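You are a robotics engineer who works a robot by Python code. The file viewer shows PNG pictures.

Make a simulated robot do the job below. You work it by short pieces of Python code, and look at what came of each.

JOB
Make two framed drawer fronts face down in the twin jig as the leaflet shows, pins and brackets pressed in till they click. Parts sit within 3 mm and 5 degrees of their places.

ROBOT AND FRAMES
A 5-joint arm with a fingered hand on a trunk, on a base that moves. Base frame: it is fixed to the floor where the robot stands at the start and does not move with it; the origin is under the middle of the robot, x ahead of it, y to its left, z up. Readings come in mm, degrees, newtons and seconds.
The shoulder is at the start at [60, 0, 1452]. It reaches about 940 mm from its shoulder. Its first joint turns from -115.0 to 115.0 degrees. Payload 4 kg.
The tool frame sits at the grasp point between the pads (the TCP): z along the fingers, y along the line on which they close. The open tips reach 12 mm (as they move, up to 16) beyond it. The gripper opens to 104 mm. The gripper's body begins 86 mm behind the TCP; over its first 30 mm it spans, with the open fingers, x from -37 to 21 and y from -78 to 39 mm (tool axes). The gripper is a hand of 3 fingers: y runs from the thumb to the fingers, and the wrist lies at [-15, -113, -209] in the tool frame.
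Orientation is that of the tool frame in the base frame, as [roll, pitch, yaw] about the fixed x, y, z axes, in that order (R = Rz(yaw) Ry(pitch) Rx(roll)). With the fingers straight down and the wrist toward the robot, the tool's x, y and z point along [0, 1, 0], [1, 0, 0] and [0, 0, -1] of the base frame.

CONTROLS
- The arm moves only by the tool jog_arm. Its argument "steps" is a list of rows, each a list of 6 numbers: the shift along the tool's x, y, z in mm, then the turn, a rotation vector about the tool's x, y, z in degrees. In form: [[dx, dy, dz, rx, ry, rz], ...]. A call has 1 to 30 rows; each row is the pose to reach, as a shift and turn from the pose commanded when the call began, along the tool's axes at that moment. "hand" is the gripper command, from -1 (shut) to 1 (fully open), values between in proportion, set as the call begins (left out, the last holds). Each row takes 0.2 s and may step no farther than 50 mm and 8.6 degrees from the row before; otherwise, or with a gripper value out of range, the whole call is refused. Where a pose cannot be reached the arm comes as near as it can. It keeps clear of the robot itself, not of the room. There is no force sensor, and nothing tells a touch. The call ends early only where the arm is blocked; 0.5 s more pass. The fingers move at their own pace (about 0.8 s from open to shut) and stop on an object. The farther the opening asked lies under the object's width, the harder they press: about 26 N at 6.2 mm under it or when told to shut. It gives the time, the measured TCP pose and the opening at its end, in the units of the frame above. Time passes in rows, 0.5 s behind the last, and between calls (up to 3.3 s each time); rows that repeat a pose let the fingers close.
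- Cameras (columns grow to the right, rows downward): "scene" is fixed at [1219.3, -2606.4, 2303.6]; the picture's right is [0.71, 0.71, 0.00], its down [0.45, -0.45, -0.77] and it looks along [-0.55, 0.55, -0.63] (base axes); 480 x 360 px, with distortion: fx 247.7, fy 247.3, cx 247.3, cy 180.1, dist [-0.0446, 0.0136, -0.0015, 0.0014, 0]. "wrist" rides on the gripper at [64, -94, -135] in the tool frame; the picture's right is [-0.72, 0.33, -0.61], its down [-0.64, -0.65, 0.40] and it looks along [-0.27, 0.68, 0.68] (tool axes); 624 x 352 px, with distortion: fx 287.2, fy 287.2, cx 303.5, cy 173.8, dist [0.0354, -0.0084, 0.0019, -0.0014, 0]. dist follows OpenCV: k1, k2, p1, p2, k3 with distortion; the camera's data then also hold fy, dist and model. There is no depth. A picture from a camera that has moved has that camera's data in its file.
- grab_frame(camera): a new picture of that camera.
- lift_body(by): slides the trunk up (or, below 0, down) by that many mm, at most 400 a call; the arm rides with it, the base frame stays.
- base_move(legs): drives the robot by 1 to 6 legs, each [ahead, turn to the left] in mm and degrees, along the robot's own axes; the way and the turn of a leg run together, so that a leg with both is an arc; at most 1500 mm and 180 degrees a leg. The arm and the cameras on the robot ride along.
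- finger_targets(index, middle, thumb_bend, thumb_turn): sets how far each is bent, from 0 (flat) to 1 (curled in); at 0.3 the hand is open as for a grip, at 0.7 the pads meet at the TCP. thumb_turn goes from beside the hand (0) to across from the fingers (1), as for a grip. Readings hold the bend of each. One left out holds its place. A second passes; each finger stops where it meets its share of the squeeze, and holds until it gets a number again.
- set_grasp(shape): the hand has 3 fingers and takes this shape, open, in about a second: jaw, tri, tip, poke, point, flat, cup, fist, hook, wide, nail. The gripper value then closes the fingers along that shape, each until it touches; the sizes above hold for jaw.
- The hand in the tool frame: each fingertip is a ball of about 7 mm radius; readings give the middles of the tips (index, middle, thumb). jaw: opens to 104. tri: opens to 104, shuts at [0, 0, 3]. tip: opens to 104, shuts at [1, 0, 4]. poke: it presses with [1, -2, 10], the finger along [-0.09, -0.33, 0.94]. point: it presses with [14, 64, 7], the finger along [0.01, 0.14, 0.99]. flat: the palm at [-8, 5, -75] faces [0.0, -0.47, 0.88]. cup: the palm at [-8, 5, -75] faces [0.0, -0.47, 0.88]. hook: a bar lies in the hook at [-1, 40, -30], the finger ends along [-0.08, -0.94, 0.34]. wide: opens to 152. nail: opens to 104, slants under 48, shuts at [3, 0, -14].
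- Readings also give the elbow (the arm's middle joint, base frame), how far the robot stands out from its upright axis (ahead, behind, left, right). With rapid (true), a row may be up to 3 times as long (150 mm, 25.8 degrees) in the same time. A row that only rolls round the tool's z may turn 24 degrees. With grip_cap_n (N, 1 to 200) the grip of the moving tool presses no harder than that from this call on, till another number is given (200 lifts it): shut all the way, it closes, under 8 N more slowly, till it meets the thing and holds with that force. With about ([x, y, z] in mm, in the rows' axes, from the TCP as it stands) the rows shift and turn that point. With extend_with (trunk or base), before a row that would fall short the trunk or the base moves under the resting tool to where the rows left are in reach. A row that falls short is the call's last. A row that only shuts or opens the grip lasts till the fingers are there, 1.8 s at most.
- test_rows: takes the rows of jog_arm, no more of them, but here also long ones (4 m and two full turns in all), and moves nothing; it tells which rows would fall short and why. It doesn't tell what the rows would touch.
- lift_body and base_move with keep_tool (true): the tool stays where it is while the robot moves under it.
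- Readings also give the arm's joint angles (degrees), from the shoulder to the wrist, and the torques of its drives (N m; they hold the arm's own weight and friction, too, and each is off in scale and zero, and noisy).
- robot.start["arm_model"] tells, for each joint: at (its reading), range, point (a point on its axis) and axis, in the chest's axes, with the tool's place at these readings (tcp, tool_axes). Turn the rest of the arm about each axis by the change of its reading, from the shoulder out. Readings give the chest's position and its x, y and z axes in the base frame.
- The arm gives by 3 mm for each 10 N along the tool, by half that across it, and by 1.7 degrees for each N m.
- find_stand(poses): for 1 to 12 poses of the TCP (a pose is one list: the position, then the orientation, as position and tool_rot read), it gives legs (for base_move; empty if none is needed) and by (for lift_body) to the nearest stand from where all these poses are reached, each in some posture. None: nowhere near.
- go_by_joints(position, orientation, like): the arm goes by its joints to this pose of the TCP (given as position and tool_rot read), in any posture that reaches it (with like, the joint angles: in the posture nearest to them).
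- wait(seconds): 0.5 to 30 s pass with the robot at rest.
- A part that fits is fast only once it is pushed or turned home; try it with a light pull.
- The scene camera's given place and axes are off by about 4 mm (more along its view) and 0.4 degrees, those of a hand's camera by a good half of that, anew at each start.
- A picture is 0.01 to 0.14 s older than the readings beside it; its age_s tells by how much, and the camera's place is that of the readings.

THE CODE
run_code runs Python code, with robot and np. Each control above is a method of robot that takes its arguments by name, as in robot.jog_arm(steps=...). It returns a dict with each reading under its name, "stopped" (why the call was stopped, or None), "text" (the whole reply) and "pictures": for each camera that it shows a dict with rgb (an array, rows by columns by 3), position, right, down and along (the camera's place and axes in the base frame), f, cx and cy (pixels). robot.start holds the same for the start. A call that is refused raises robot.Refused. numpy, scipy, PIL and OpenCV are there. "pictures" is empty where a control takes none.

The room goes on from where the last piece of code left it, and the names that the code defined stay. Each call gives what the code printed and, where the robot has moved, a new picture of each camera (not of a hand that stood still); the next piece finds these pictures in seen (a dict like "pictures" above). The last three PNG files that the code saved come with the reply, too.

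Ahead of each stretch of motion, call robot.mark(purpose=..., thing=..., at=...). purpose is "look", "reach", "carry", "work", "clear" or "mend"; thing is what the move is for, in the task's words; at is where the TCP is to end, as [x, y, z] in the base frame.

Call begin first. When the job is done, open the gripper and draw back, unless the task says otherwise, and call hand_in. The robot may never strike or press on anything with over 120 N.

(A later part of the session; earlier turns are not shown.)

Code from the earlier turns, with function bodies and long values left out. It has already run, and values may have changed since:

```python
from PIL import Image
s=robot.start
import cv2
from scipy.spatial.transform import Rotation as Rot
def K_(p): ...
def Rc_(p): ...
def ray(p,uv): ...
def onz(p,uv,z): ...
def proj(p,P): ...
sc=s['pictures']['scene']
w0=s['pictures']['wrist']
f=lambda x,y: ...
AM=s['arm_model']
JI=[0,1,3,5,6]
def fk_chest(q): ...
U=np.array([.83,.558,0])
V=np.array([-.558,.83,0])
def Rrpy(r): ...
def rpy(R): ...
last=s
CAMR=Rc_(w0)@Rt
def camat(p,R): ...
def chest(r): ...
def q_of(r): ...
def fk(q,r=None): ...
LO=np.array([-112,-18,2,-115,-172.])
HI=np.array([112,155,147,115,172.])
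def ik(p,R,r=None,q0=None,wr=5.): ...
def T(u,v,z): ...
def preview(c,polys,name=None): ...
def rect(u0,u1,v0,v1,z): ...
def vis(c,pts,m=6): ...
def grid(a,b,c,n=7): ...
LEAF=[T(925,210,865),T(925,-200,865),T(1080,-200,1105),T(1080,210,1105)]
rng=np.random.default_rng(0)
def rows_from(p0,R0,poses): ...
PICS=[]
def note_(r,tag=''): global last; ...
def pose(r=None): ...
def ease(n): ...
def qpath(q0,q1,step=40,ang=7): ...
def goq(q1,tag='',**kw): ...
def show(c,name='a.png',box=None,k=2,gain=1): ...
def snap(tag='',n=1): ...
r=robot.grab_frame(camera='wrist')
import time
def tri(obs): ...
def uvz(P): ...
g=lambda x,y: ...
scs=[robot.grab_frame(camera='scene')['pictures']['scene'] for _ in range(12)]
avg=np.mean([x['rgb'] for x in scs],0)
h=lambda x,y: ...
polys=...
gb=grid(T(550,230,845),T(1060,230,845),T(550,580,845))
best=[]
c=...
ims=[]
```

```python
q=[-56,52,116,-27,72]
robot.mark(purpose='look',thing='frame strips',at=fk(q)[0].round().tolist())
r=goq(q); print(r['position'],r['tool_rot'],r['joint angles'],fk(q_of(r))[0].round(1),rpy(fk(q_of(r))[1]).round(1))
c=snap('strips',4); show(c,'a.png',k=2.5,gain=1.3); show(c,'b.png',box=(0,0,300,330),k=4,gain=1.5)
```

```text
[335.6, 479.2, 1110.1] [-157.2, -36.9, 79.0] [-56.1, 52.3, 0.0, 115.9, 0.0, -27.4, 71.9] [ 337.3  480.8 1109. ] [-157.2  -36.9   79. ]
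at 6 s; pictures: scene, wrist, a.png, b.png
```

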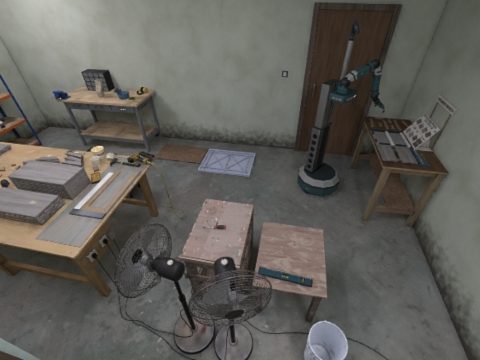

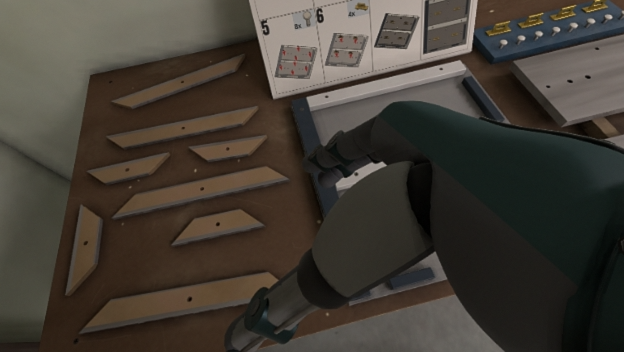

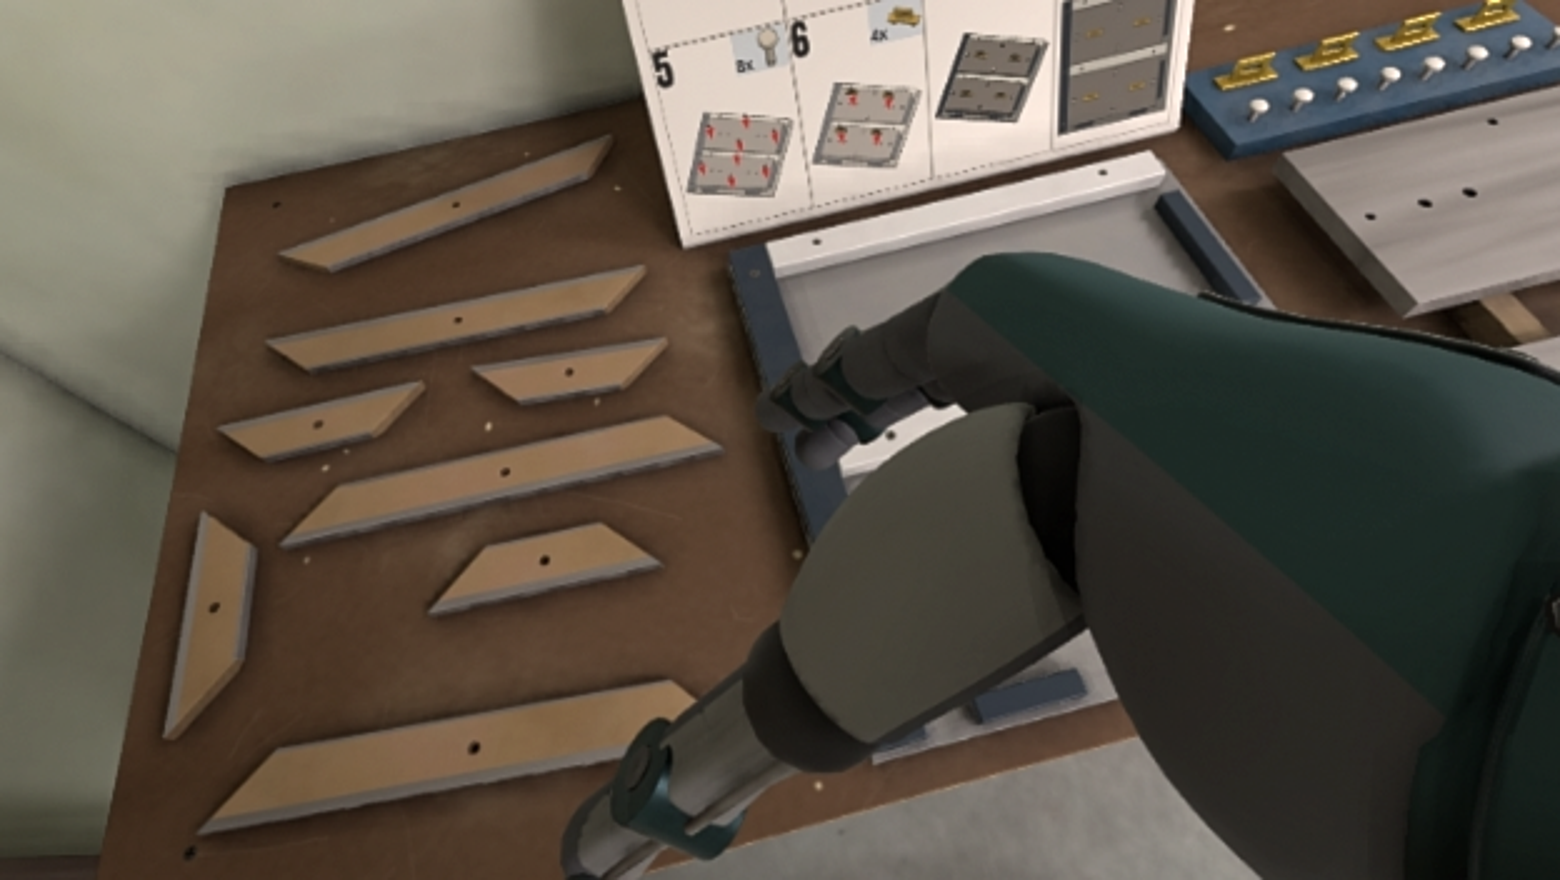

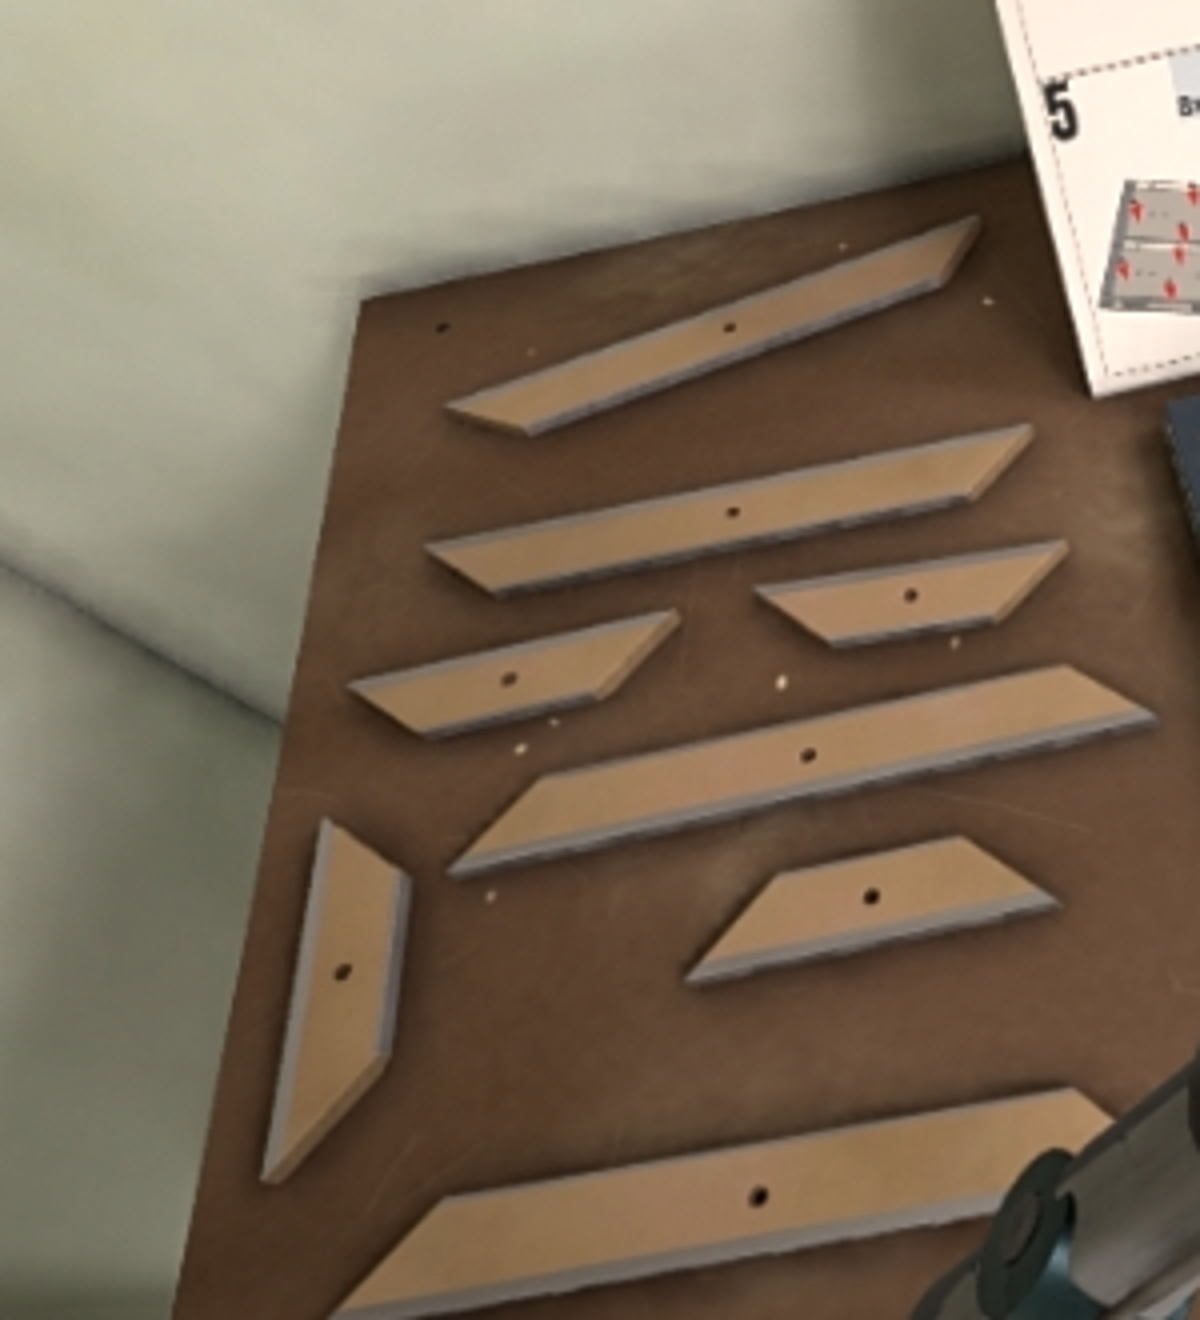

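```python
c0,c1=PICS[0],PICS[1]
g4=lambda x,y:((x+.5)/4-.5,(y+.5)/4-.5)
for n,a,b_ in [('barB holeL',(357,428),(817,241)),('barB holeR',(646,402),(1103,172)),('barM holeL',(346,600),(891,435)),('fence screw',(275,448),(754,273)),('leafBL',(218,427),(684,247)),('leafBR',(722,385),(1180,130)),('L2 tip',(141,616),(723,447)),('S4 tip',(140,504),(667,339)),('L3 tip',(160,436),(646,266)),('panel hole',(898,439),(1370,216)),('crumb',(175,736),(797,554)),('crumb2',(174,372),(617,188))]:
    P,e=tri([(c0,g(*a)),(c1,g(*b_))]); print(n,uvz(P),e)
STR={'L1':[(445,1197),(1072,1089),(759,1196)],'L2':[(448,872),(1158,714),(1064,665),(543,775),(808,755)],'L3':[(424,547),(1033,425),(968,494),(495,592),(733,512)],'L4':[(444,407),(980,215),(940,278),(526,430),(729,327)],
'S1':[(326,819),(262,1178),(388,1050),(410,879),(343,972)],'S2':[(684,979),(1060,900),(962,836),(778,874),(871,896)],'S3':[(347,686),(680,609),(597,690),(422,733),(509,679)],'S4':[(753,587),(1069,541),(995,616),(832,641),(910,596)]}
for k,v in STR.items(): print(k,[uvz(onz(c1,g4(*a),846))[:2] for a in v])
def ortho(c,z,u0,u1,v0,v1,k=3,gain=1.4,gridstep=None):
    # picture: up = +u, left = +v
    uu=u1-(np.arange(int((u1-u0)*k))+.5)/k; vv=v1-(np.arange(int((v1-v0)*k))+.5)/k
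    Vg,Ug=np.meshgrid(vv,uu); P=Ug[...,None]*U+Vg[...,None]*V+np.array([0,0,z])
    Q=(P-c['position'])@Rc_(c).T; x=Q[...,0]/Q[...,2]; y=Q[...,1]/Q[...,2]; r2=x*x+y*y; k1,k2,p1,p2,_=c['dist']
    d=1+k1*r2+k2*r2*r2; X=(x*d+2*p1*x*y+p2*(r2+2*x*x))*c['f']+c['cx']; Y=(y*d+p1*(r2+2*y*y)+2*p2*x*y)*c.get('fy',c['f'])+c['cy']
    bad=(Q[...,2]<1)|(r2>2.6); X[bad]=-99
    I=cv2.remap(np.clip(c['rgb']*float(gain),0,255).astype(np.uint8),X.astype(np.float32),Y.astype(np.float32),cv2.INTER_CUBIC)
    if gridstep:
        for u in np.arange(np.ceil(u0/gridstep)*gridstep,u1,gridstep):
            y=int(round((u1-u)*k-.5)); cv2.line(I,(0,y),(12,y),(255,255,0)); cv2.putText(I,str(int(u)),(14,y+4),0,.4,(255,255,0))
            for v in np.arange(np.ceil(v0/gridstep)*gridstep,v1,gridstep): cv2.drawMarker(I,(int(round((v1-v)*k-.5)),y),(0,255,255),cv2.MARKER_CROSS,5)
        for v in np.arange(np.ceil(v0/gridstep)*gridstep,v1,gridstep):
            x=int(round((v1-v)*k-.5)); cv2.line(I,(x,0),(x,10),(255,255,0)); cv2.putText(I,str(int(v)),(x-12,22),0,.4,(255,255,0))
    return I
def save(I,n='a.png'): Image.fromarray(I).save(n)
save(ortho(c1,846,490,1130,-250,620,1.8,1.5,50),'a.png'); save(ortho(c0,846,490,1000,-260,260,2.6,1.5,50),'b.png')
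```

```text
barB holeL [877.  107.6 860.6] [0.6, 0.6]
barB holeR [ 884.  -125.1  859.1] [0.3, 0.3]
barM holeL [699.9 103.4 860. ] [0.3, 0.3]
fence screw [862.  160.8 858.3] [0.0, 0.0]
leafBL [920.5 209.2 840.2] [0.8, 0.8]
leafBR [ 923.3 -213.5  845. ] [0.1, 0.1]
L2 tip [727.3 213.  844.5] [0.9, 0.9]
S4 tip [828.5 236.4 845.5] [0.2, 0.2]
L3 tip [905.  241.6 845.7] [0.2, 0.2]
panel hole [ 853.4 -388.9  787.6] [20.1, 20.1]
crumb [642.9 181.4 838.5] [0.6, 0.6]
crumb2 [1007.8  255.   838.3] [0.4, 0.4]
L1 [array([601. , 497.9]), array([584.2, 271.5]), array([574.5, 385.8])]
L2 [array([730.8, 512.2]), array([727.9, 212. ]), array([762.6, 247.9]), array([766.9, 476.2]), array([746.9, 362.3])]
L3 [array([910.8, 543.4]), array([905.1, 242. ]), array([870.3, 279. ]), array([873.3, 506.1]), array([891. , 393.2])]
L4 [array([1004.8,  543.7]), array([1069.2,  249.7]), array([1024.8,  277.3]), array([975.6, 499.1]), array([1021. ,  393.5])]
S1 [array([769.5, 567.4]), array([624. , 565.8]), array([660.7, 526.5]), array([731.6, 527.6]), array([697.3, 549.1])]
S2 [array([660.5, 414. ]), array([656. , 265.4]), array([692.9, 300.9]), array([695.2, 376.5]), array([676.3, 339.6])]
S3 [array([837.2, 569. ]), array([839.5, 418.4]), array([804.6, 455. ]), array([802.5, 531.5]), array([821.3, 495.2])]
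S4 [array([842.9, 384.3]), array([829.1, 235.4]), array([796.5, 274.7]), array([802.8, 349.1]), array([818. , 312.1])]
at 6 s; pictures: a.png, b.png
```

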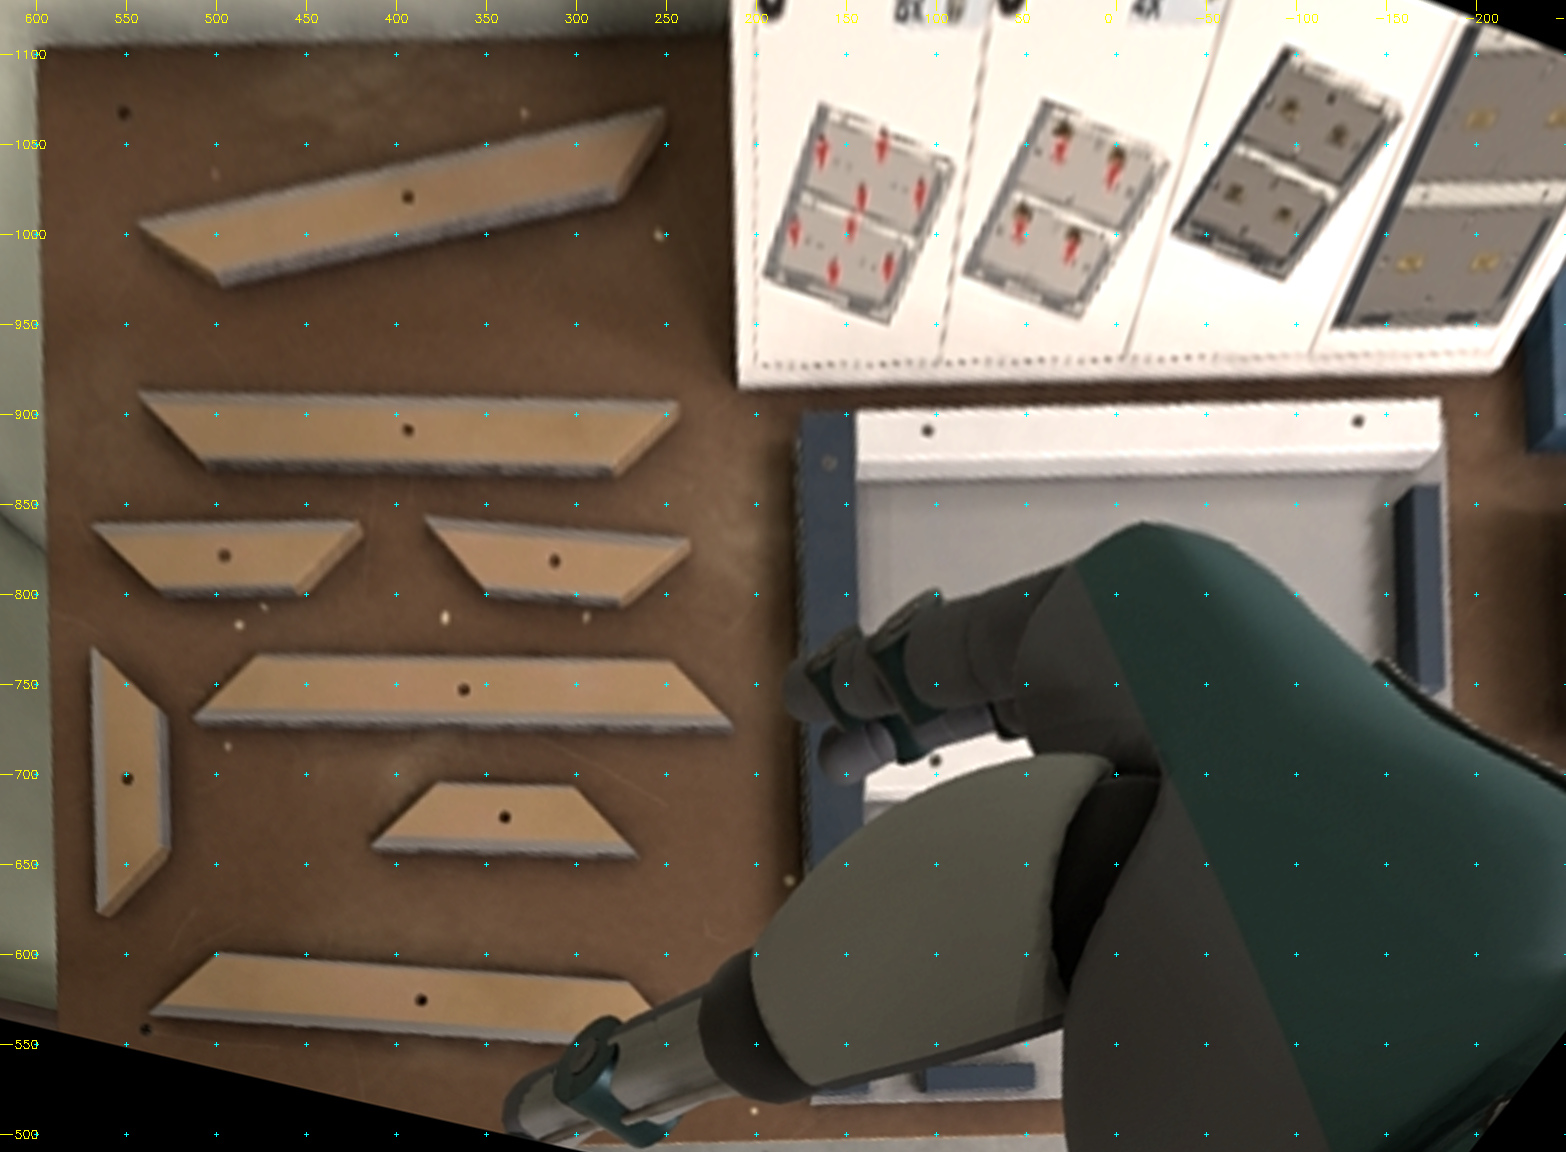

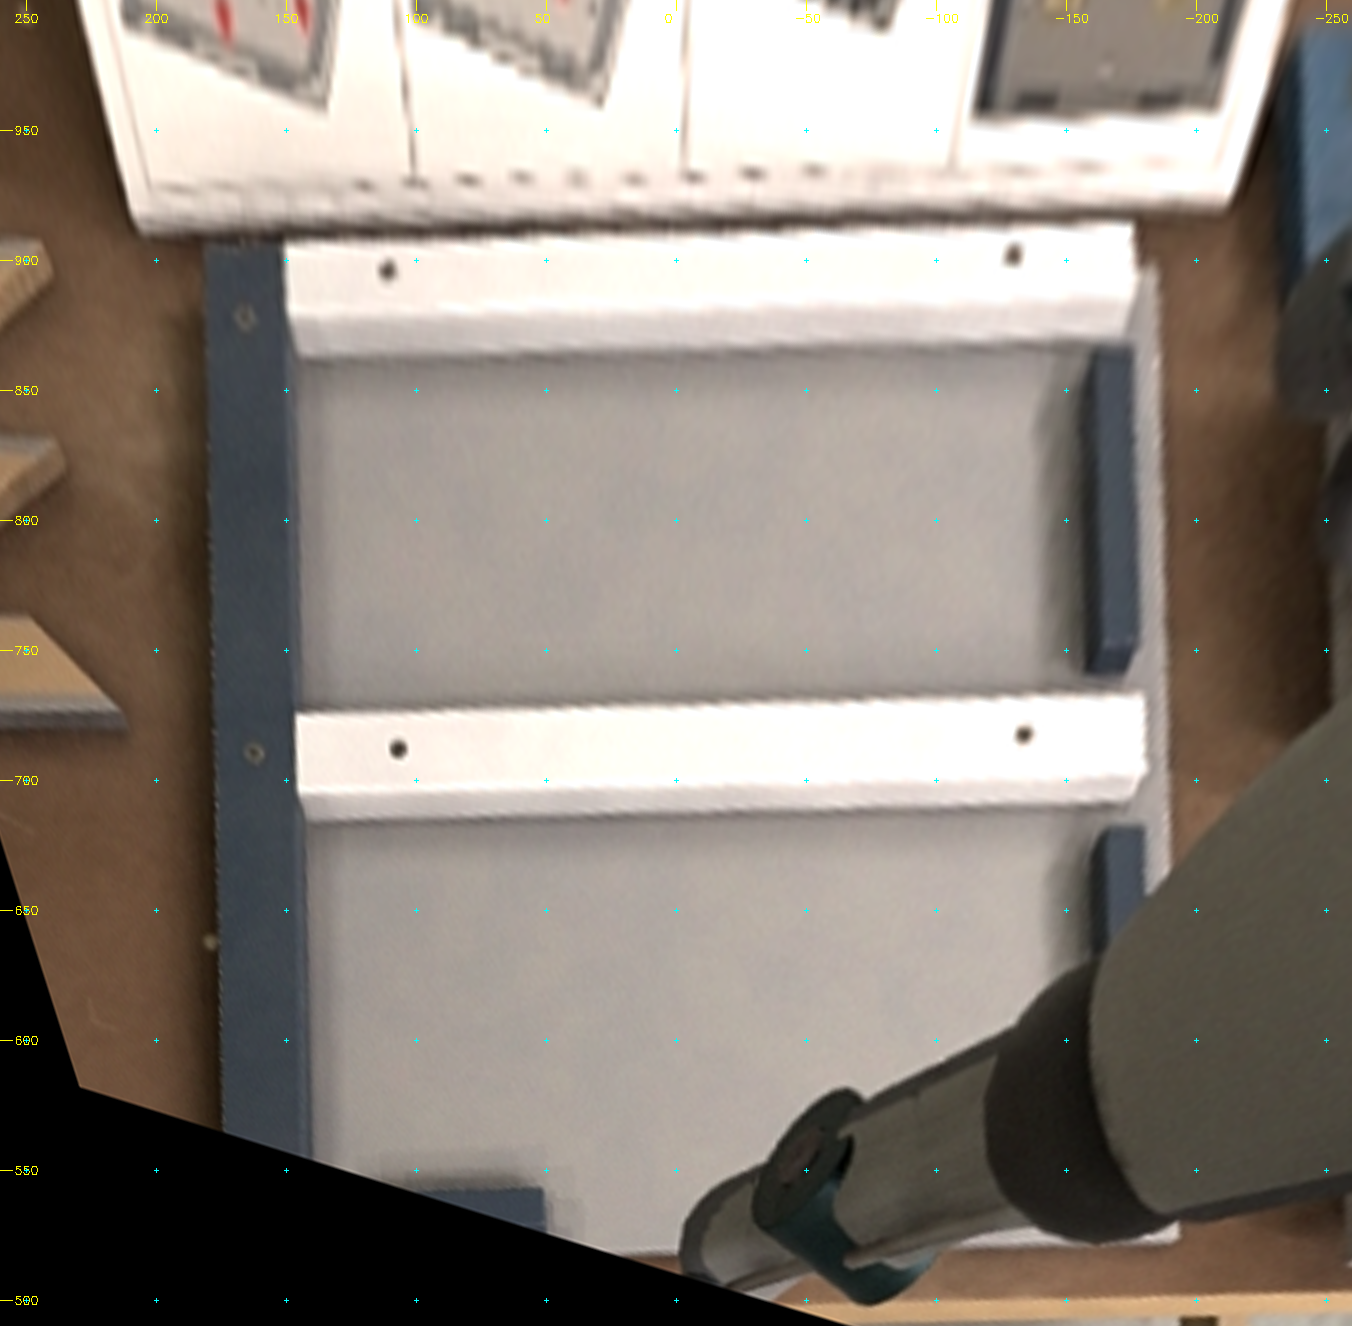

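```python
for c in PICS:
    p,R=pose(c['r']); M=Rc_(c)@R
    pf,Rf=fk(q_of(c['r']),c['r'])
    print((R.T@(c['position']-p)).round(2),np.degrees(Rot.from_matrix(M.T@CAMR).as_rotvec()).round(2),(pf-p).round(1),np.degrees(Rot.from_matrix(Rf@R.T).as_rotvec()).round(2),c['r']['chest position'],c['r']['robot x, y, heading'])
print({k:v for k,v in c.items() if k not in('rgb','r')})
save(ortho(c1,866,650,1100,-560,-150,3,1.5,50),'a.png')
show(c1,'b.png',box=(440,0,624,160),k=8,gain=1.5)
show(c1,'c.png',box=(330,240,470,320),k=9,gain=1.7)
```

```text
[  63.9   -93.88 -137.73] [-0.03 -0.03 -0.2 ] [ 1.4  0.2 -0.3] [ 0.08 -0.16 -0.03] [1.4, 1.3, 1450.8] [2.4, -2.2, -0.0]
[  64.89  -93.47 -135.48] [ 0.19  0.07 -0.  ] [ 1.7  1.6 -1.1] [ 0.01 -0.03 -0.04] [1.1, 1.5, 1450.8] [2.4, -2.2, -0.0]
{'position': array([ 294. ,  441.6, 1277.9]), 'right': array([ 0.3679, -0.9264, -0.0807]), 'down': array([-0.8294, -0.2876, -0.4789]), 'along': array([ 0.4204,  0.2431, -0.8742]), 'f': 287.2, 'cx': 303.5, 'cy': 173.8, 'fy': 287.2, 'dist': array([ 0.0354, -0.0084,  0.0019, -0.0014,  0.    ]), 'model': 'radial', 'age_s': 0.044, 'tag': 'strips'}
at 6 s; pictures: a.png, b.png, c.png
```

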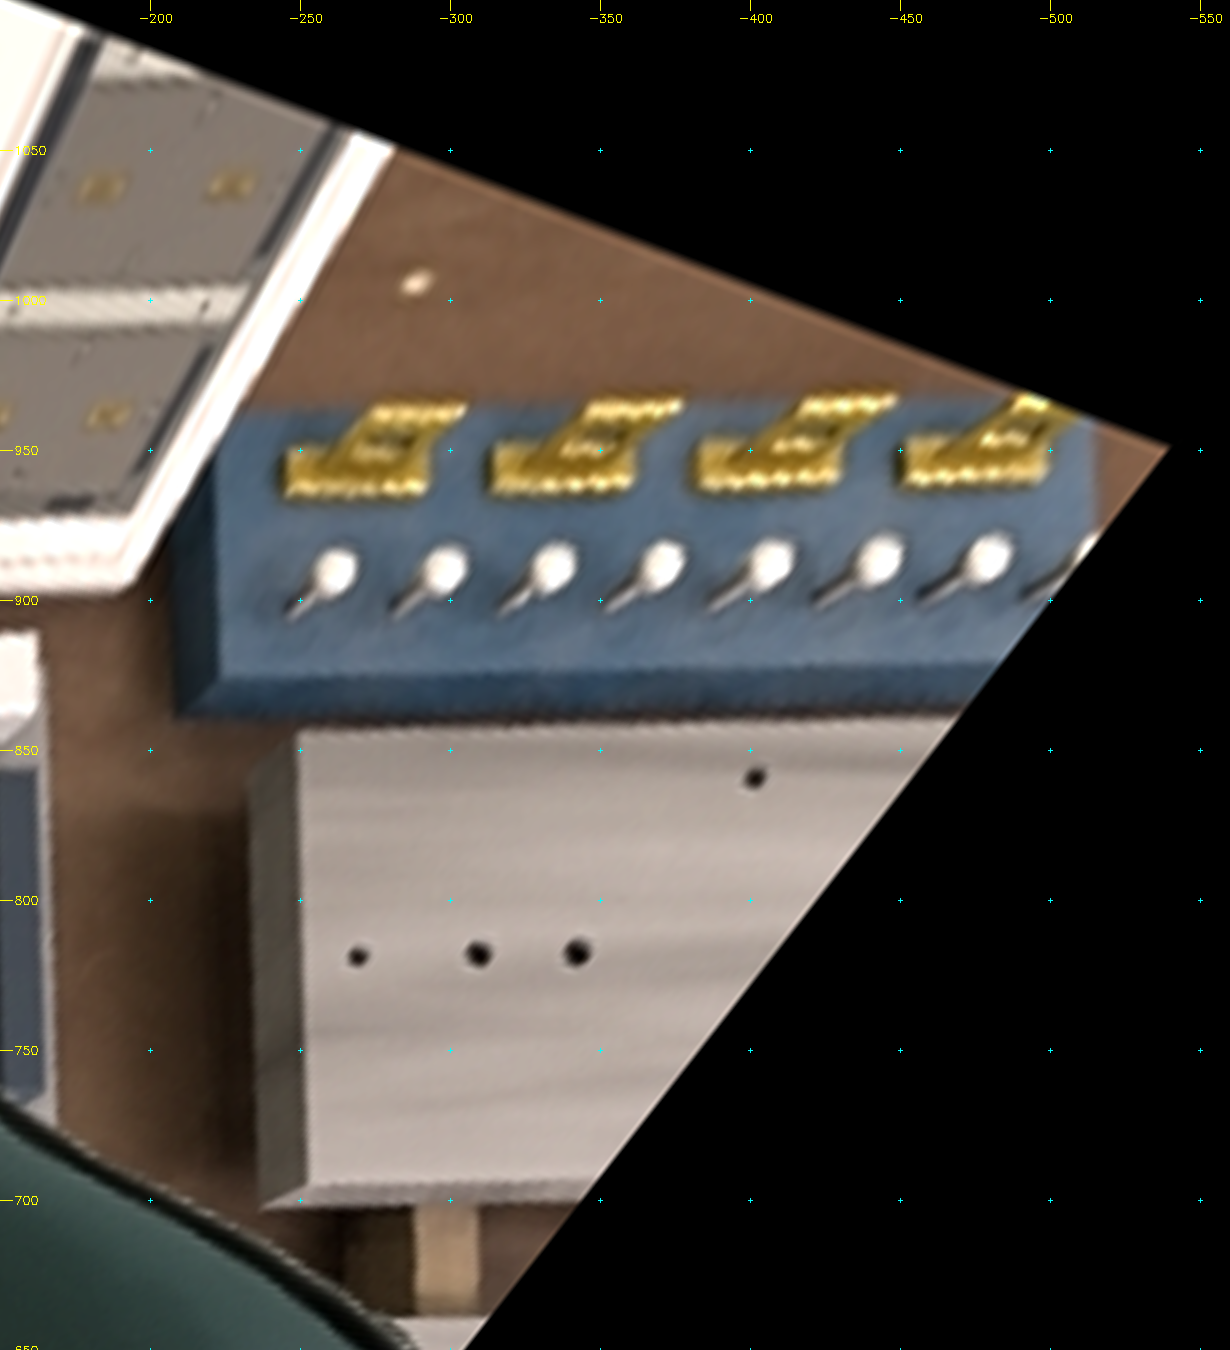

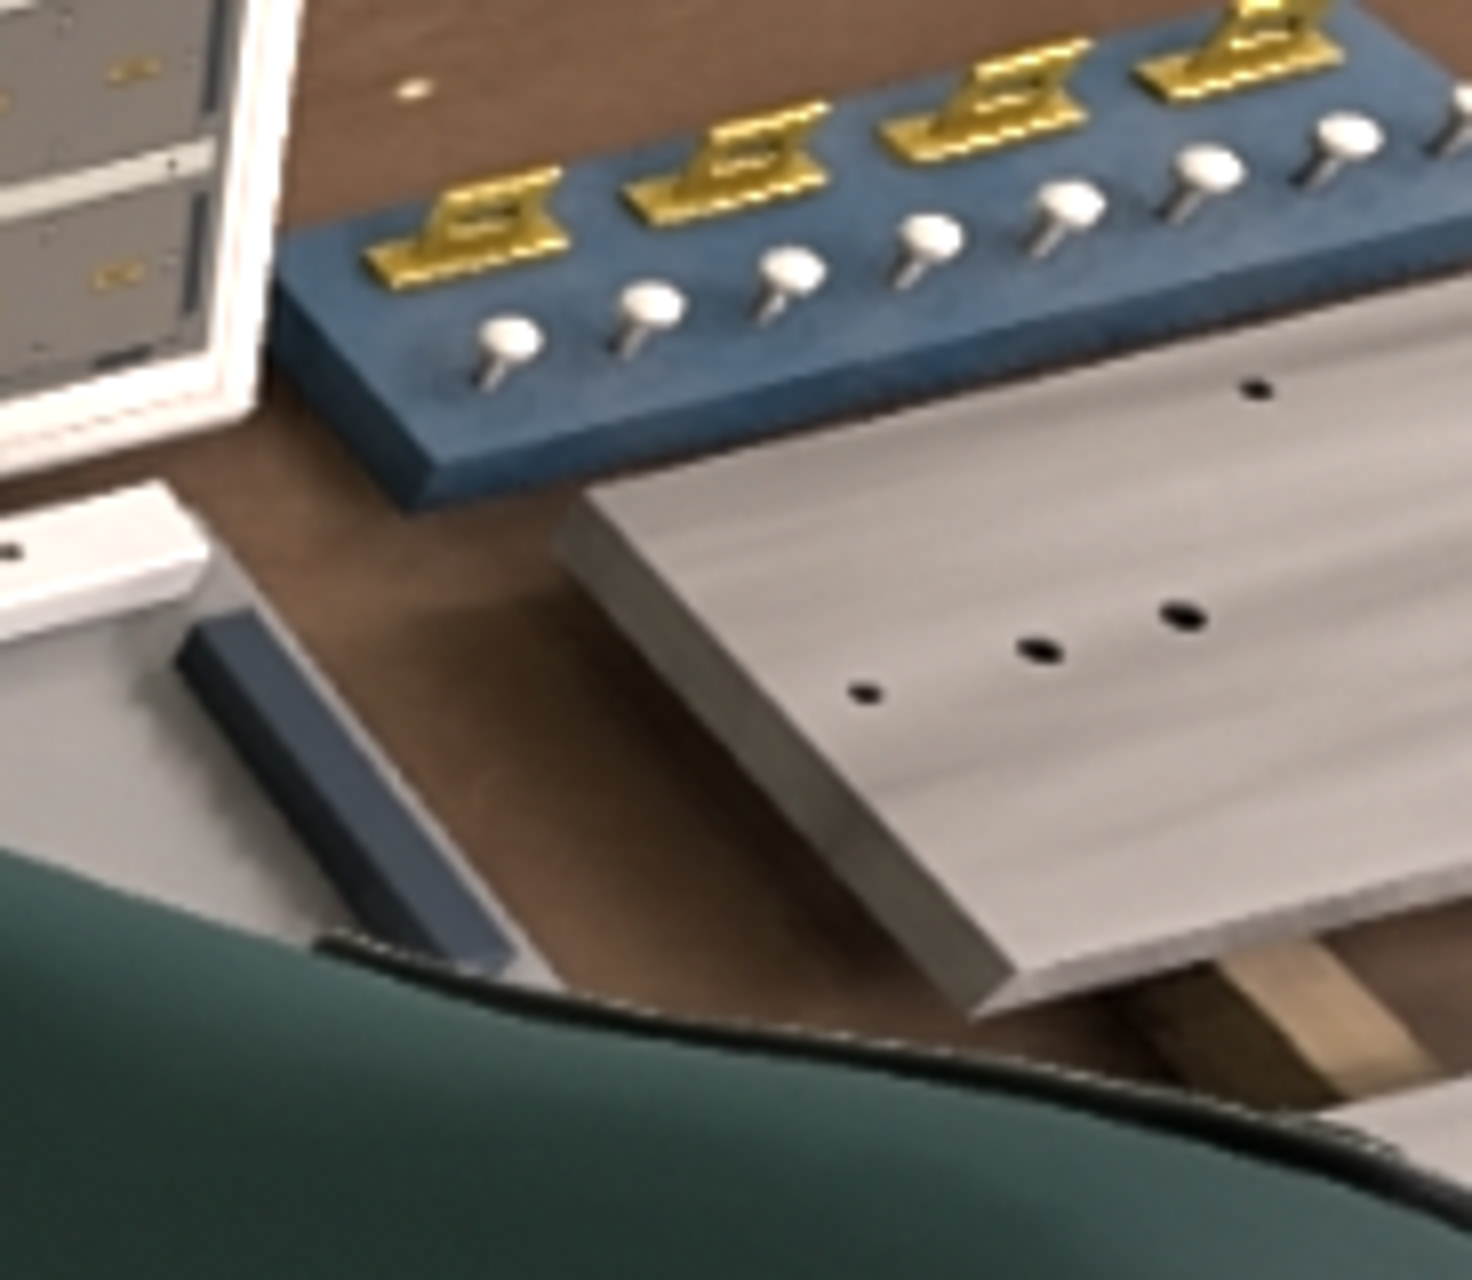

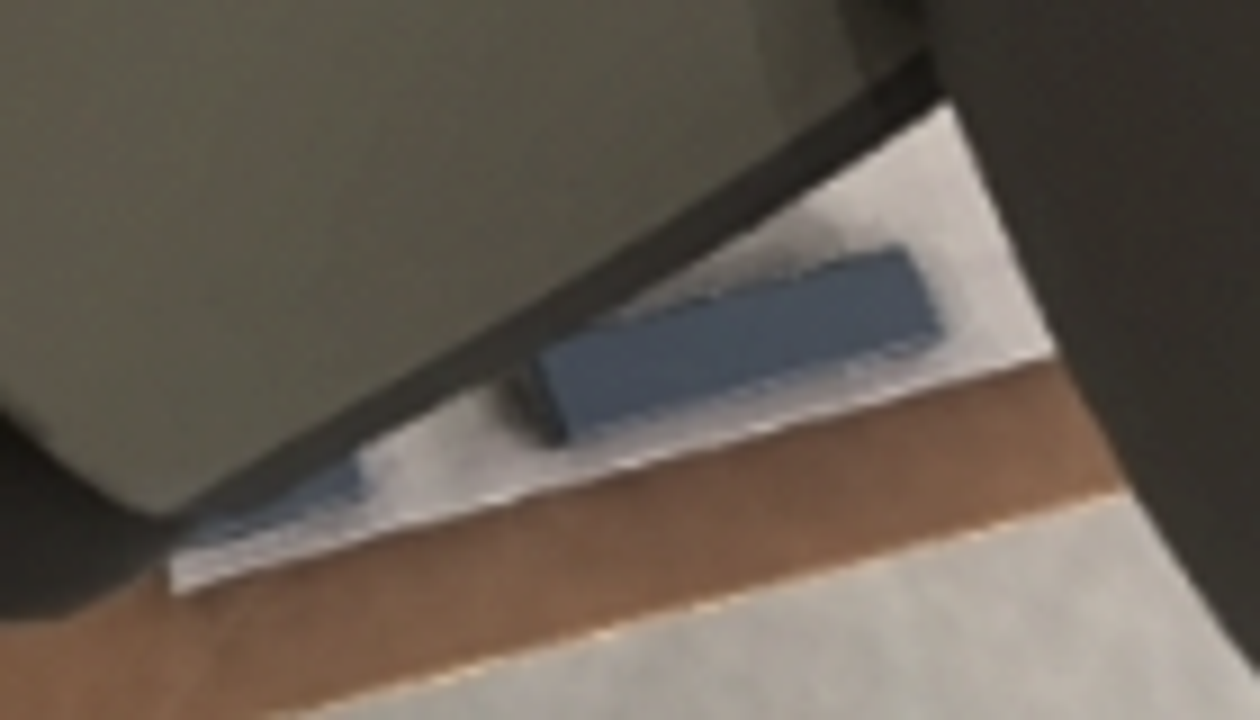

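```python
lib = r'''
import numpy as np, cv2, pickle
from PIL import Image
from scipy.spatial.transform import Rotation as Rot
from scipy.optimize import least_squares
from scipy.interpolate import PchipInterpolator
np.set_printoptions(suppress=True,precision=2,linewidth=170)
A0=33.9
def Rz(d): return Rot.from_euler('z',d,degrees=True).as_matrix()
def Rv(v): return Rot.from_rotvec(np.radians(np.array(v,float))).as_matrix()
def rv(R): return np.degrees(Rot.from_matrix(R).as_rotvec())
WB=Rz(-A0)   # base frame -> bench frame W (u into the bench, v left, z up)
U=np.array([1.,0,0]);V=np.array([0,1.,0]);Z=np.array([0,0,1.])
def A(*a): return np.array(a,float)
def camW(c):
    c=dict(c)
    for k in('position','right','down','along'): c[k]=WB@np.array(c[k],float)
    return c
def pose(r=None):
    r=r or last; return WB@np.array(r['position'],float),WB@Rrpy(r['tool_rot'])
def basepose(r=None):
    r=r or last; p=WB@np.array(r['chest position']); x=WB@np.array(r['chest axes'][0]); return A(p[0],p[1],np.degrees(np.arctan2(x[1],x[0])),p[2])
_ax=[np.array(AM['axis'][j])/np.linalg.norm(AM['axis'][j]) for j in JI]; _pt=[np.array(AM['point'][j]) for j in JI]
_K=[np.array([[0,-a[2],a[1]],[a[2],0,-a[0]],[-a[1],a[0],0]]) for a in _ax]; _at=np.array(AM['at'])[JI]
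_R0=Rot.from_matrix(np.array(AM['tool_axes']).T).as_matrix(); _t0=np.array(AM['tcp'])
def fk_chest(q,links=False):
    R=np.eye(3); t=np.zeros(3); L=[]
    for k in range(5):
        L.append(R@_pt[k]+t)
        th=np.radians(q[k]-_at[k]); Rj=np.eye(3)+np.sin(th)*_K[k]+(1-np.cos(th))*(_K[k]@_K[k])
        t=t+R@(_pt[k]-Rj@_pt[k]); R=R@Rj
    return (R@_t0+t,R@_R0,L) if links else (R@_t0+t,R@_R0)
def rz(d):
    c,s_=np.cos(np.radians(d)),np.sin(np.radians(d)); return np.array([[c,-s_,0],[s_,c,0],[0,0,1.]])
def fk(q,B=None):
    # B None: present stand, with the measured offset
    p,R=fk_chest(q)
    if B is None:
        C=rz(ST['B'][2]); return C@p+ST['B'][[0,1,3]]+ST['dp'],ST['dR']@C@R
    C=rz(B[2]); return C@p+np.array(B)[[0,1,3]],C@R
def ik(P,pt=(0,0,0),dirs=(),B=None,q0=None):
    # tool point pt to P; dirs: (tool vector, world vector, weight)
    pt=np.array(pt,float); q0=ST['q'] if q0 is None else np.array(q0,float)
    def res(q):
        p,R=fk(q,B); return np.concatenate([(p+R@pt-P)*5]+[w*57.3*(R@np.array(a,float)-b) for a,b,w in dirs])
    o=least_squares(res,np.clip(q0,LO+.01,HI-.01),bounds=(LO,HI),xtol=1e-7,ftol=1e-9)
    e=np.linalg.norm(o.fun[:3])/5
    if e>.3 and B is None: print('IK short',round(e,2),o.x)
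    ik.err=e; ik.ang=[np.linalg.norm(o.fun[3+3*i:6+3*i])/d[2] for i,d in enumerate(dirs)]
    return o.x
def seed(P,B=None):
    B=ST['B'] if B is None else B; sh=A(B[0],B[1],0)+rz(B[2])@A(60,0,0); d=P-sh
    return A(-((np.degrees(np.arctan2(d[1],d[0]))-B[2]+180)%360-180),60,90,-10,0)
def hdir(a): return A(np.cos(np.radians(a)),np.sin(np.radians(a)),0)
def az_(v): return np.degrees(np.arctan2(v[1],v[0]))
def tips(r=None): return np.array((r or last)['fingertips'],float)
def mark(purpose,thing,P): robot.mark(purpose=purpose,thing=thing,at=(WB.T@np.array(P,float)).round().tolist())
LOG=globals().get('LOG',[])
def took(r,quiet=False):
    global last
    last={k:v for k,v in r.items() if k!='pictures'}; LOG.append((last,ST['q'].copy()))
    if r.get('stopped'): print('STOPPED:',r['stopped'],r['text'])
    extra=[l for l in r['text'].split('\n') if l.split(':')[0] not in ('clock','position','tool_rot','gripper_width','shape','bend','fingertips','joint angles','joint torques','elbow',"joints allow a turn about the tool's z of",'trunk travel left (down, up)','robot x, y, heading','stands out','chest position','chest axes')]
    if extra and not r.get('stopped'): print('NOTE',extra)
    if not quiet: status()
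    return r
def status():
    p,R=pose(); pm,Rm=fk(ST['q'])
    print('t',last['clock'],'tcp',p.round(1),'read-cmd',(p-pm).round(1),rv(R@Rm.T).round(1),'dq',(q_of(last)-ST['q']).round(1),'w',last['gripper_width'],'cz',last['chest position'][2],'tq',np.array(last['joint torques'])[[0,1,3,5,6]])
def resync():
    ST['q']=q_of(last).astype(float); ST['B']=basepose(); ST['dp']=np.zeros(3); ST['dR']=np.eye(3)
def sample(qs,speed=35.,ang=6.5,endspeed=None,nmin=1):
    qs=np.array([ST['q']]+list(qs),float); ps=[fk_chest(q) for q in qs]
    d=np.r_[0,np.cumsum([max(np.linalg.norm(a[0]-b[0]),np.linalg.norm(rv(a[1].T@b[1]))*4,1e-3) for a,b in zip(ps,ps[1:])])]
    f=PchipInterpolator(d,qs); t=np.linspace(0,d[-1],200); Q=f(t); ps=[fk_chest(q) for q in Q]
    dl=np.array([np.linalg.norm(a[0]-b[0]) for a,b in zip(ps,ps[1:])]); da=np.array([np.degrees(np.arccos(np.clip((np.trace(a[1].T@b[1])-1)/2,-1,1))) for a,b in zip(ps,ps[1:])])
    S=np.r_[0,np.cumsum(np.maximum(dl,da*speed/ang)+1e-9)]; sm=(S[1:]+S[:-1])/2
    es=speed*.3 if endspeed is None else endspeed
    vv=np.minimum(speed,np.minimum(np.sqrt((speed*.3)**2+2*12*sm),es+np.maximum(0,S[-1]-sm-4)*.35))
    tt=np.r_[0,np.cumsum(np.diff(S)/vv)]; n=max(nmin,int(np.ceil(tt[-1])))
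    return f(np.interp(np.linspace(0,tt[-1],n+1)[1:],tt,t))
def run(Q,quiet=False,**kw):
    Q=list(Q)
    while Q:
        part,Q=Q[:30],Q[30:]
        rows=rows_from(*fk_chest(ST['q']),[fk_chest(q) for q in part])
        r=robot.jog_arm(steps=rows,**kw); ST['q']=np.array(part[-1]); took(r,quiet or bool(Q))
        if r.get('stopped'): raise RuntimeError('stopped')
    return r
def go(qs,speed=38.,ang=7.,endspeed=None,nmin=1,hold=0,**kw):
    Q=list(sample(qs,speed,ang,endspeed,nmin)); return run(Q+[Q[-1]]*hold,**kw)
def hv(w): return float(np.clip(w/52.-1,-1,1))
def grip(w,**kw): return run([ST['q']],hand=hv(w),**kw)
def shape(n): return took(robot.set_grasp(shape=n))
def snap(tag='',n=3):
    rs=[robot.grab_frame(camera='wrist')['pictures']['wrist'] for _ in range(n)]
    c=camW(rs[-1]); c['tag']=tag; c['r']=last; c['st']={k:v.copy() for k,v in ST.items()}
    c['rgb']=np.mean([x['rgb'] for x in rs],0).round().astype(np.uint8); c['i']=len(PICS)
    PICS.append(c); return c
def arc(B,a,t):
    B=np.array(B,float); th=np.radians(t); ch=a*(np.sinc(th/2/np.pi)); d=hdir(B[2]+t/2)*ch
    return A(B[0]+d[0],B[1]+d[1],B[2]+t,B[3])
def drive(legs):
    B=ST['B']
    for a,t in legs: B=arc(B,a,t)
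    r=robot.base_move(legs=[[round(float(a),1),round(float(t),2)] for a,t in legs]); took(r,True)
    ST['B']=basepose(); print('base',ST['B'].round(1),'off',(ST['B']-B).round(1)); status(); return r
def lift(by):
    r=robot.lift_body(by=by); took(r,True); ST['B'][3]+=by; status(); return r
def base_clear(B):
    # clearance of the base (286 round, 326 at the wheels) and the column from legs, shelf, wall and top
    a=np.radians(np.arange(0,360,10)); rr=np.where(np.abs(np.sin(a))>.85,330,296)
    P=(rz(B[2])[:2,:2]@np.array([rr*np.cos(a),rr*np.sin(a)])).T+B[:2]
    def box(P,u0,u1,v0,v1):
        d=np.maximum(np.maximum(A(u0,v0)-P,P-A(u1,v1)),-1e3); return np.where((d>0).any(1),np.linalg.norm(np.maximum(d,0),axis=1),d.max(1)).min()
    col=(rz(B[2])[:2,:2]@np.array([[-40,-40,-270,-270],[120,-120,120,-120]])).T+B[:2]
    return min(box(P,522,1200,510,600),box(P,522,1200,-600,-510),box(P,735,1200,-600,600),860-P[:,1].max(),495-col[:,0].max())
'''
open('lib1.py','w').write(lib)
oldP=PICS; exec(lib)
ST={}; ST['q']=A(-56,52,116,-27,72); ST['B']=A(0,0,-A0,1452); ST['dp']=np.zeros(3); ST['dR']=np.eye(3)
PICS=[dict(camW(c),i=i) for i,c in enumerate(oldP)]; c0,c1=PICS
sc=camW(s['pictures']['scene'])
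def T(u,v,z): return A(u,v,z)
CAMP0=A(64,-94,-135); CAMR0=Rot.from_matrix(np.array([[-0.72,0.33,-0.61],[-0.64,-0.65,0.40],[-0.27,0.68,0.68]])).as_matrix()
status(); print(basepose())
for c in [dict(camW(w0),r=s)]+PICS:
    p,R=fk(q_of(c['r']),A(0,0,-A0,1452)); print((R.T@(c['position']-p)).round(2),rv((Rc_(c)@R).T@CAMR0).round(2), '|', (pose(c['r'])[0]-p).round(1), rv(pose(c['r'])[1]@R.T).round(2))
for d in (-3,-2,2,3): print(d,robot.test_rows(steps=[[0,0,0]+(fk(ST['q'])[1].T@Z*d).tolist()])['text'][:150])
```

```text
t 6.2 tcp [ 545.8  210.6 1110.1] read-cmd [-0.7  1.1 -1.6] [ 0.  -0.2  0.2] dq [-0.1  0.3 -0.1 -0.4 -0.1] w 103.7 cz 1450.8 tq [  0.04 -18.08  -4.71  -0.63   0.03]
[   1.75    0.63  -33.9  1450.8 ]
[  64.79  -95.74 -137.71] [-0.28  0.03  0.  ] | [ 0.9  0.1 -0.2] [ 0.15 -0.07  0.14]
[  64.49  -93.69 -136.51] [-0.27 -0.21 -0.01] | [ 0.5  0.8 -1. ] [0.01 0.19 0.03]
[  64.6   -93.86 -135.35] [-0.16 -0.06  0.13] | [-0.6  0.1 -0.2] [-0.01  0.03  0.04]
-3 every row is in reach
fingertips at the last pose, as now bent (base frame): [[392.0, 485.0, 1094.0], [389.0, 473.0, 1083.0], [280.0, 480.0, 1128.0]]
-2 every row is in reach
fingertips at the last pose, as now bent (base frame): [[392.0, 486.0, 1094.0], [389.0, 474.0, 1083.0], [280.0, 479.0, 1128.0]]
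2 every row is in reach
fingertips at the last pose, as now bent (base frame): [[391.0, 490.0, 1094.0], [389.0, 477.0, 1083.0], [280.0, 475.0, 1128.0]]
3 every row is in reach
fingertips at the last pose, as now bent (base frame): [[391.0, 491.0, 1094.0], [389.0, 478.0, 1083.0], [280.0, 474.0, 1128.0]]
at 6 s; pictures: scene, wrist
```

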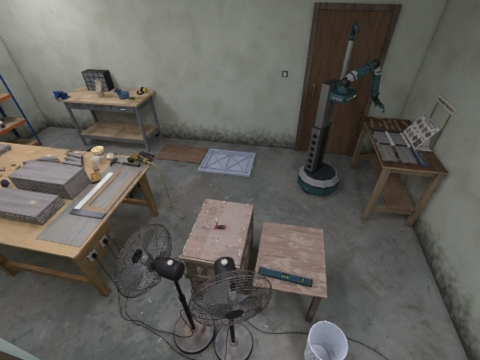

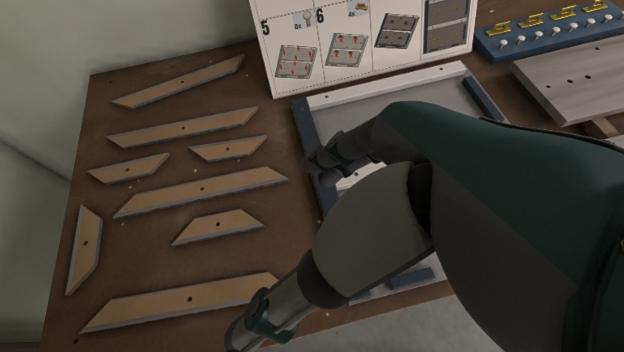

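```python
lib2=r'''
def toolR(n,phi=0,psi=0):
    # pinch line (thumb->finger) along azimuth n; fingers lean by phi to its left
    y=hdir(n); z=-Z*np.cos(np.radians(phi))+hdir(n+90)*np.sin(np.radians(phi)); return np.array([np.cross(y,z),y,z]).T@Rv([psi,0,0])
AAX=A(0,.6018,.7986); WRI=A(-15.1,-113,-209)
def azline(P,R): return P+R@WRI, az_(R@AAX)
def phi_for(azrel): return np.degrees(np.arcsin(.7536*np.tan(np.radians(azrel))))
def wrap(a): return (a+180)%360-180
def arc_ok(B,a,t,m=8):
    return all(base_clear(arc(B,a*k,t*k))>m for k in np.linspace(0,1,2+int(abs(a)/120+abs(t)/30))[1:])
def options(B,task,pre=(0,),rho=(240,625),ts=np.arange(-130,131,4.)):
    w,az=azline(*task); n=hdir(az+90)[:2]; d=hdir(az)[:2]; out=[]
    for t0 in pre:
        B0=arc(B,0,t0)
        if t0 and not arc_ok(B,0,t0): continue
        for t in ts:
            j1=wrap(B0[2]+t-az)
            if abs(j1)>104: continue
            s0=B0[:2]+60*hdir(B0[2]+t)[:2]; e=arc(B0,1,t)[:2]-B0[:2]
            if abs(e@n)<.15: continue
            a=((w[:2]-s0)@n)/(e@n); r_=(w[:2]-s0-a*e)@d
            if abs(a)>900 or not rho[0]<r_<rho[1] or not arc_ok(B0,a,t): continue
            B1=arc(B0,a,t)
            cost=abs(a)+3*abs(t)+(3*abs(t0)+150 if t0 else 0)+2*max(0,r_-560)+max(0,300-r_)+2*max(0,40-base_clear(B1))
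            out.append((cost,B1,([(0,t0)] if t0 else [])+[(a,t)],r_,j1))
    return out
def plan(B,tasks,beam=25,pre=(0,-60,-30,30,60),verbose=True,**kw):
    S=[(0,np.array(B,float),[])]
    for i,task in enumerate(tasks):
        N={}
        for c,B_,h in S:
            for o in options(B_,task,pre,**kw):
                k=(round(o[3]/50),round(o[4]/16))
                if k not in N or N[k][0]>c+o[0]: N[k]=(c+o[0],o[1],h+[o])
        S=sorted(N.values(),key=lambda x:x[0])[:beam]
        if not S: print('none at',i); return None
    if verbose:
        print('cost',round(S[0][0]))
        for o in S[0][2]: print('  legs',np.round(o[2]).tolist(),'B',o[1][:3].round(),'rho',round(o[3]),'j1',round(o[4]),'clear',round(base_clear(o[1])))
    return S[0][2]
'''
open('lib2.py','w').write(lib2); exec(lib2)
JY=1.5
def stile_tasks(P,n,Pp,azrel=42,res=0):
    ph=phi_for(azrel); return [(A(*P,846),toolR(n,ph)),(A(*Pp,850),toolR(-90+JY+res,ph))]
def rail_tasks(P,n,Pp): return [(A(*P,846),toolR(n)),(A(*Pp,855),toolR(JY))]
def s1_tasks(Pp,azrel=-42): ph=phi_for(azrel); return [(A(697,548,846),toolR(89.4,ph)),(A(*Pp,850),toolR(90+JY,ph))]
t=time.time()
seqA=stile_tasks((676,340),-1.7,(611,100))+stile_tasks((821,495),1,(616,-120))+rail_tasks((891,393),-1,(650,-10))+rail_tasks((575,386),-4.3,(556,-10))
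seqB=s1_tasks((790,105))+stile_tasks((818,312),-5.3,(795,-115),res=5)+rail_tasks((1021,393),12.4,(830,-5))+rail_tasks((747,362),-.6,(755,-5))
pl=plan(ST['B'],seqA+seqB); print(time.time()-t)
```

```text
cost 7247
  legs [[158.0, -14.0]] B [ 119. -103.  -48.] rho 523 j1 -88 clear 277
  legs [[0.0, -60.0], [-665.0, 26.0]] B [176. 554. -82.] rho 394 j1 -35 clear 10
  legs [[496.0, 30.0]] B [368. 103. -52.] rho 418 j1 -95 clear 40
  legs [[-221.0, 30.0]] B [193. 234. -22.] rho 307 j1 25 clear 100
  legs [[0.0, -60.0], [-218.0, -2.0]] B [166. 450. -84.] rho 605 j1 -83 clear 37
  legs [[430.0, 2.0]] B [220.  23. -82.] rho 309 j1 -83 clear 162
  legs [[-443.0, 2.0]] B [150. 461. -80.] rho 302 j1 -76 clear 48
  legs [[438.0, -14.0]] B [173.  25. -94.] rho 274 j1 -95 clear 184
  legs [[-59.0, 38.0]] B [158.  80. -56.] rho 551 j1 -103 clear 235
  legs [[393.0, 6.0]] B [ 395. -233.  -50.] rho 352 j1 -99 clear 15
  legs [[-220.0, 66.0]] B [ 196. -173.   16.] rho 546 j1 -21 clear 140
  legs [[0.0, 60.0], [368.0, -14.0]] B [327. 170.  62.] rho 367 j1 104 clear 78
  legs [[5.0, 6.0]] B [329. 175.  68.] rho 576 j1 56 clear 69
  legs [[-276.0, 22.0]] B [277. -95.  90.] rho 440 j1 89 clear 97
  legs [[387.0, 2.0]] B [270. 292.  92.] rho 366 j1 93 clear 38
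  legs [[-385.0, -2.0]] B [277. -93.  90.] rho 365 j1 89 clear 97
30.573060750961304
at 6 s; pictures: none, as the robot has not moved
```

```python
seqA=stile_tasks((676,340),-1.7,(611,95),res=4)+stile_tasks((821,495),1,(616,-120))+rail_tasks((891,393),-1,(650,-10))
pl=plan(ST['B'],seqA,beam=20)
PH=phi_for(42); print(PH)
Pp=A(676,340,846+70)
mark('reach','short frame strip for the near left',(676,340,846))
drive(pl[0][2]); shape('tip'); print(last['fingertips'],last['bend'])
B2=ST['B'].copy(); B2[3]-=220
qpre=ik(Pp,dirs=[((0,1,0),hdir(-1.7),1)],B=B2,q0=seed(Pp)+A(0,0,0,0,0)); print(qpre,ik.err,ik.ang,fk(qpre,B2)[1])
```

```text
cost 2807
  legs [[163.0, -2.0]] B [134. -93. -36.] rho 493 j1 -76 clear 274
  legs [[0.0, -60.0], [-607.0, 6.0]] B [164. 513. -90.] rho 384 j1 -47 clear 28
  legs [[483.0, 42.0]] B [335.  71. -48.] rho 459 j1 -91 clear 78
  legs [[-251.0, -26.0]] B [214. 289. -74.] rho 334 j1 -27 clear 50
  legs [[-165.0, -2.0]] B [171. 448. -76.] rho 593 j1 -75 clear 31
  legs [[430.0, -10.0]] B [239.  24. -86.] rho 295 j1 -87 clear 140
42.730008619867554
base [ 130.6  -90.6  -35.9 1451.7] off [-3.2  2.7 -0.  -0.3]
t 7.7 tcp [ 683.4   99.4 1109.7] read-cmd [-0.6 -0.1 -1.7] [ 0.  -0.3  0.2] dq [-0.1  0.3  0.  -0.5 -0.1] w 103.7 cz 1451.7 tq [  0.75 -17.3   -5.07  -0.61  -0.04]
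t 8.6 tcp [ 685.3   99.4 1109.4] read-cmd [ 1.2 -0.2 -2. ] [-0.1 -0.2  0.1] dq [-0.1  0.3  0.  -0.5 -0.1] w 97.9 cz 1450.9 tq [  0.19 -17.66  -5.07  -0.5    0.  ]
[[-0.2, 58.2, 2.2], [-9.1, -3.0, -43.0], [-0.2, -58.9, 1.2]] [0.31, 0.9, 0.3, 0.97]
[-75.89  60.19  95.25 -29.12  56.37] 1.7053025658242404e-13 [np.float64(1.1891694497447803e-14)] [[ 0.02  1.    0.02]
 [ 0.74 -0.03  0.67]
 [ 0.67  0.   -0.74]]
at 9 s; pictures: scene, wrist
```

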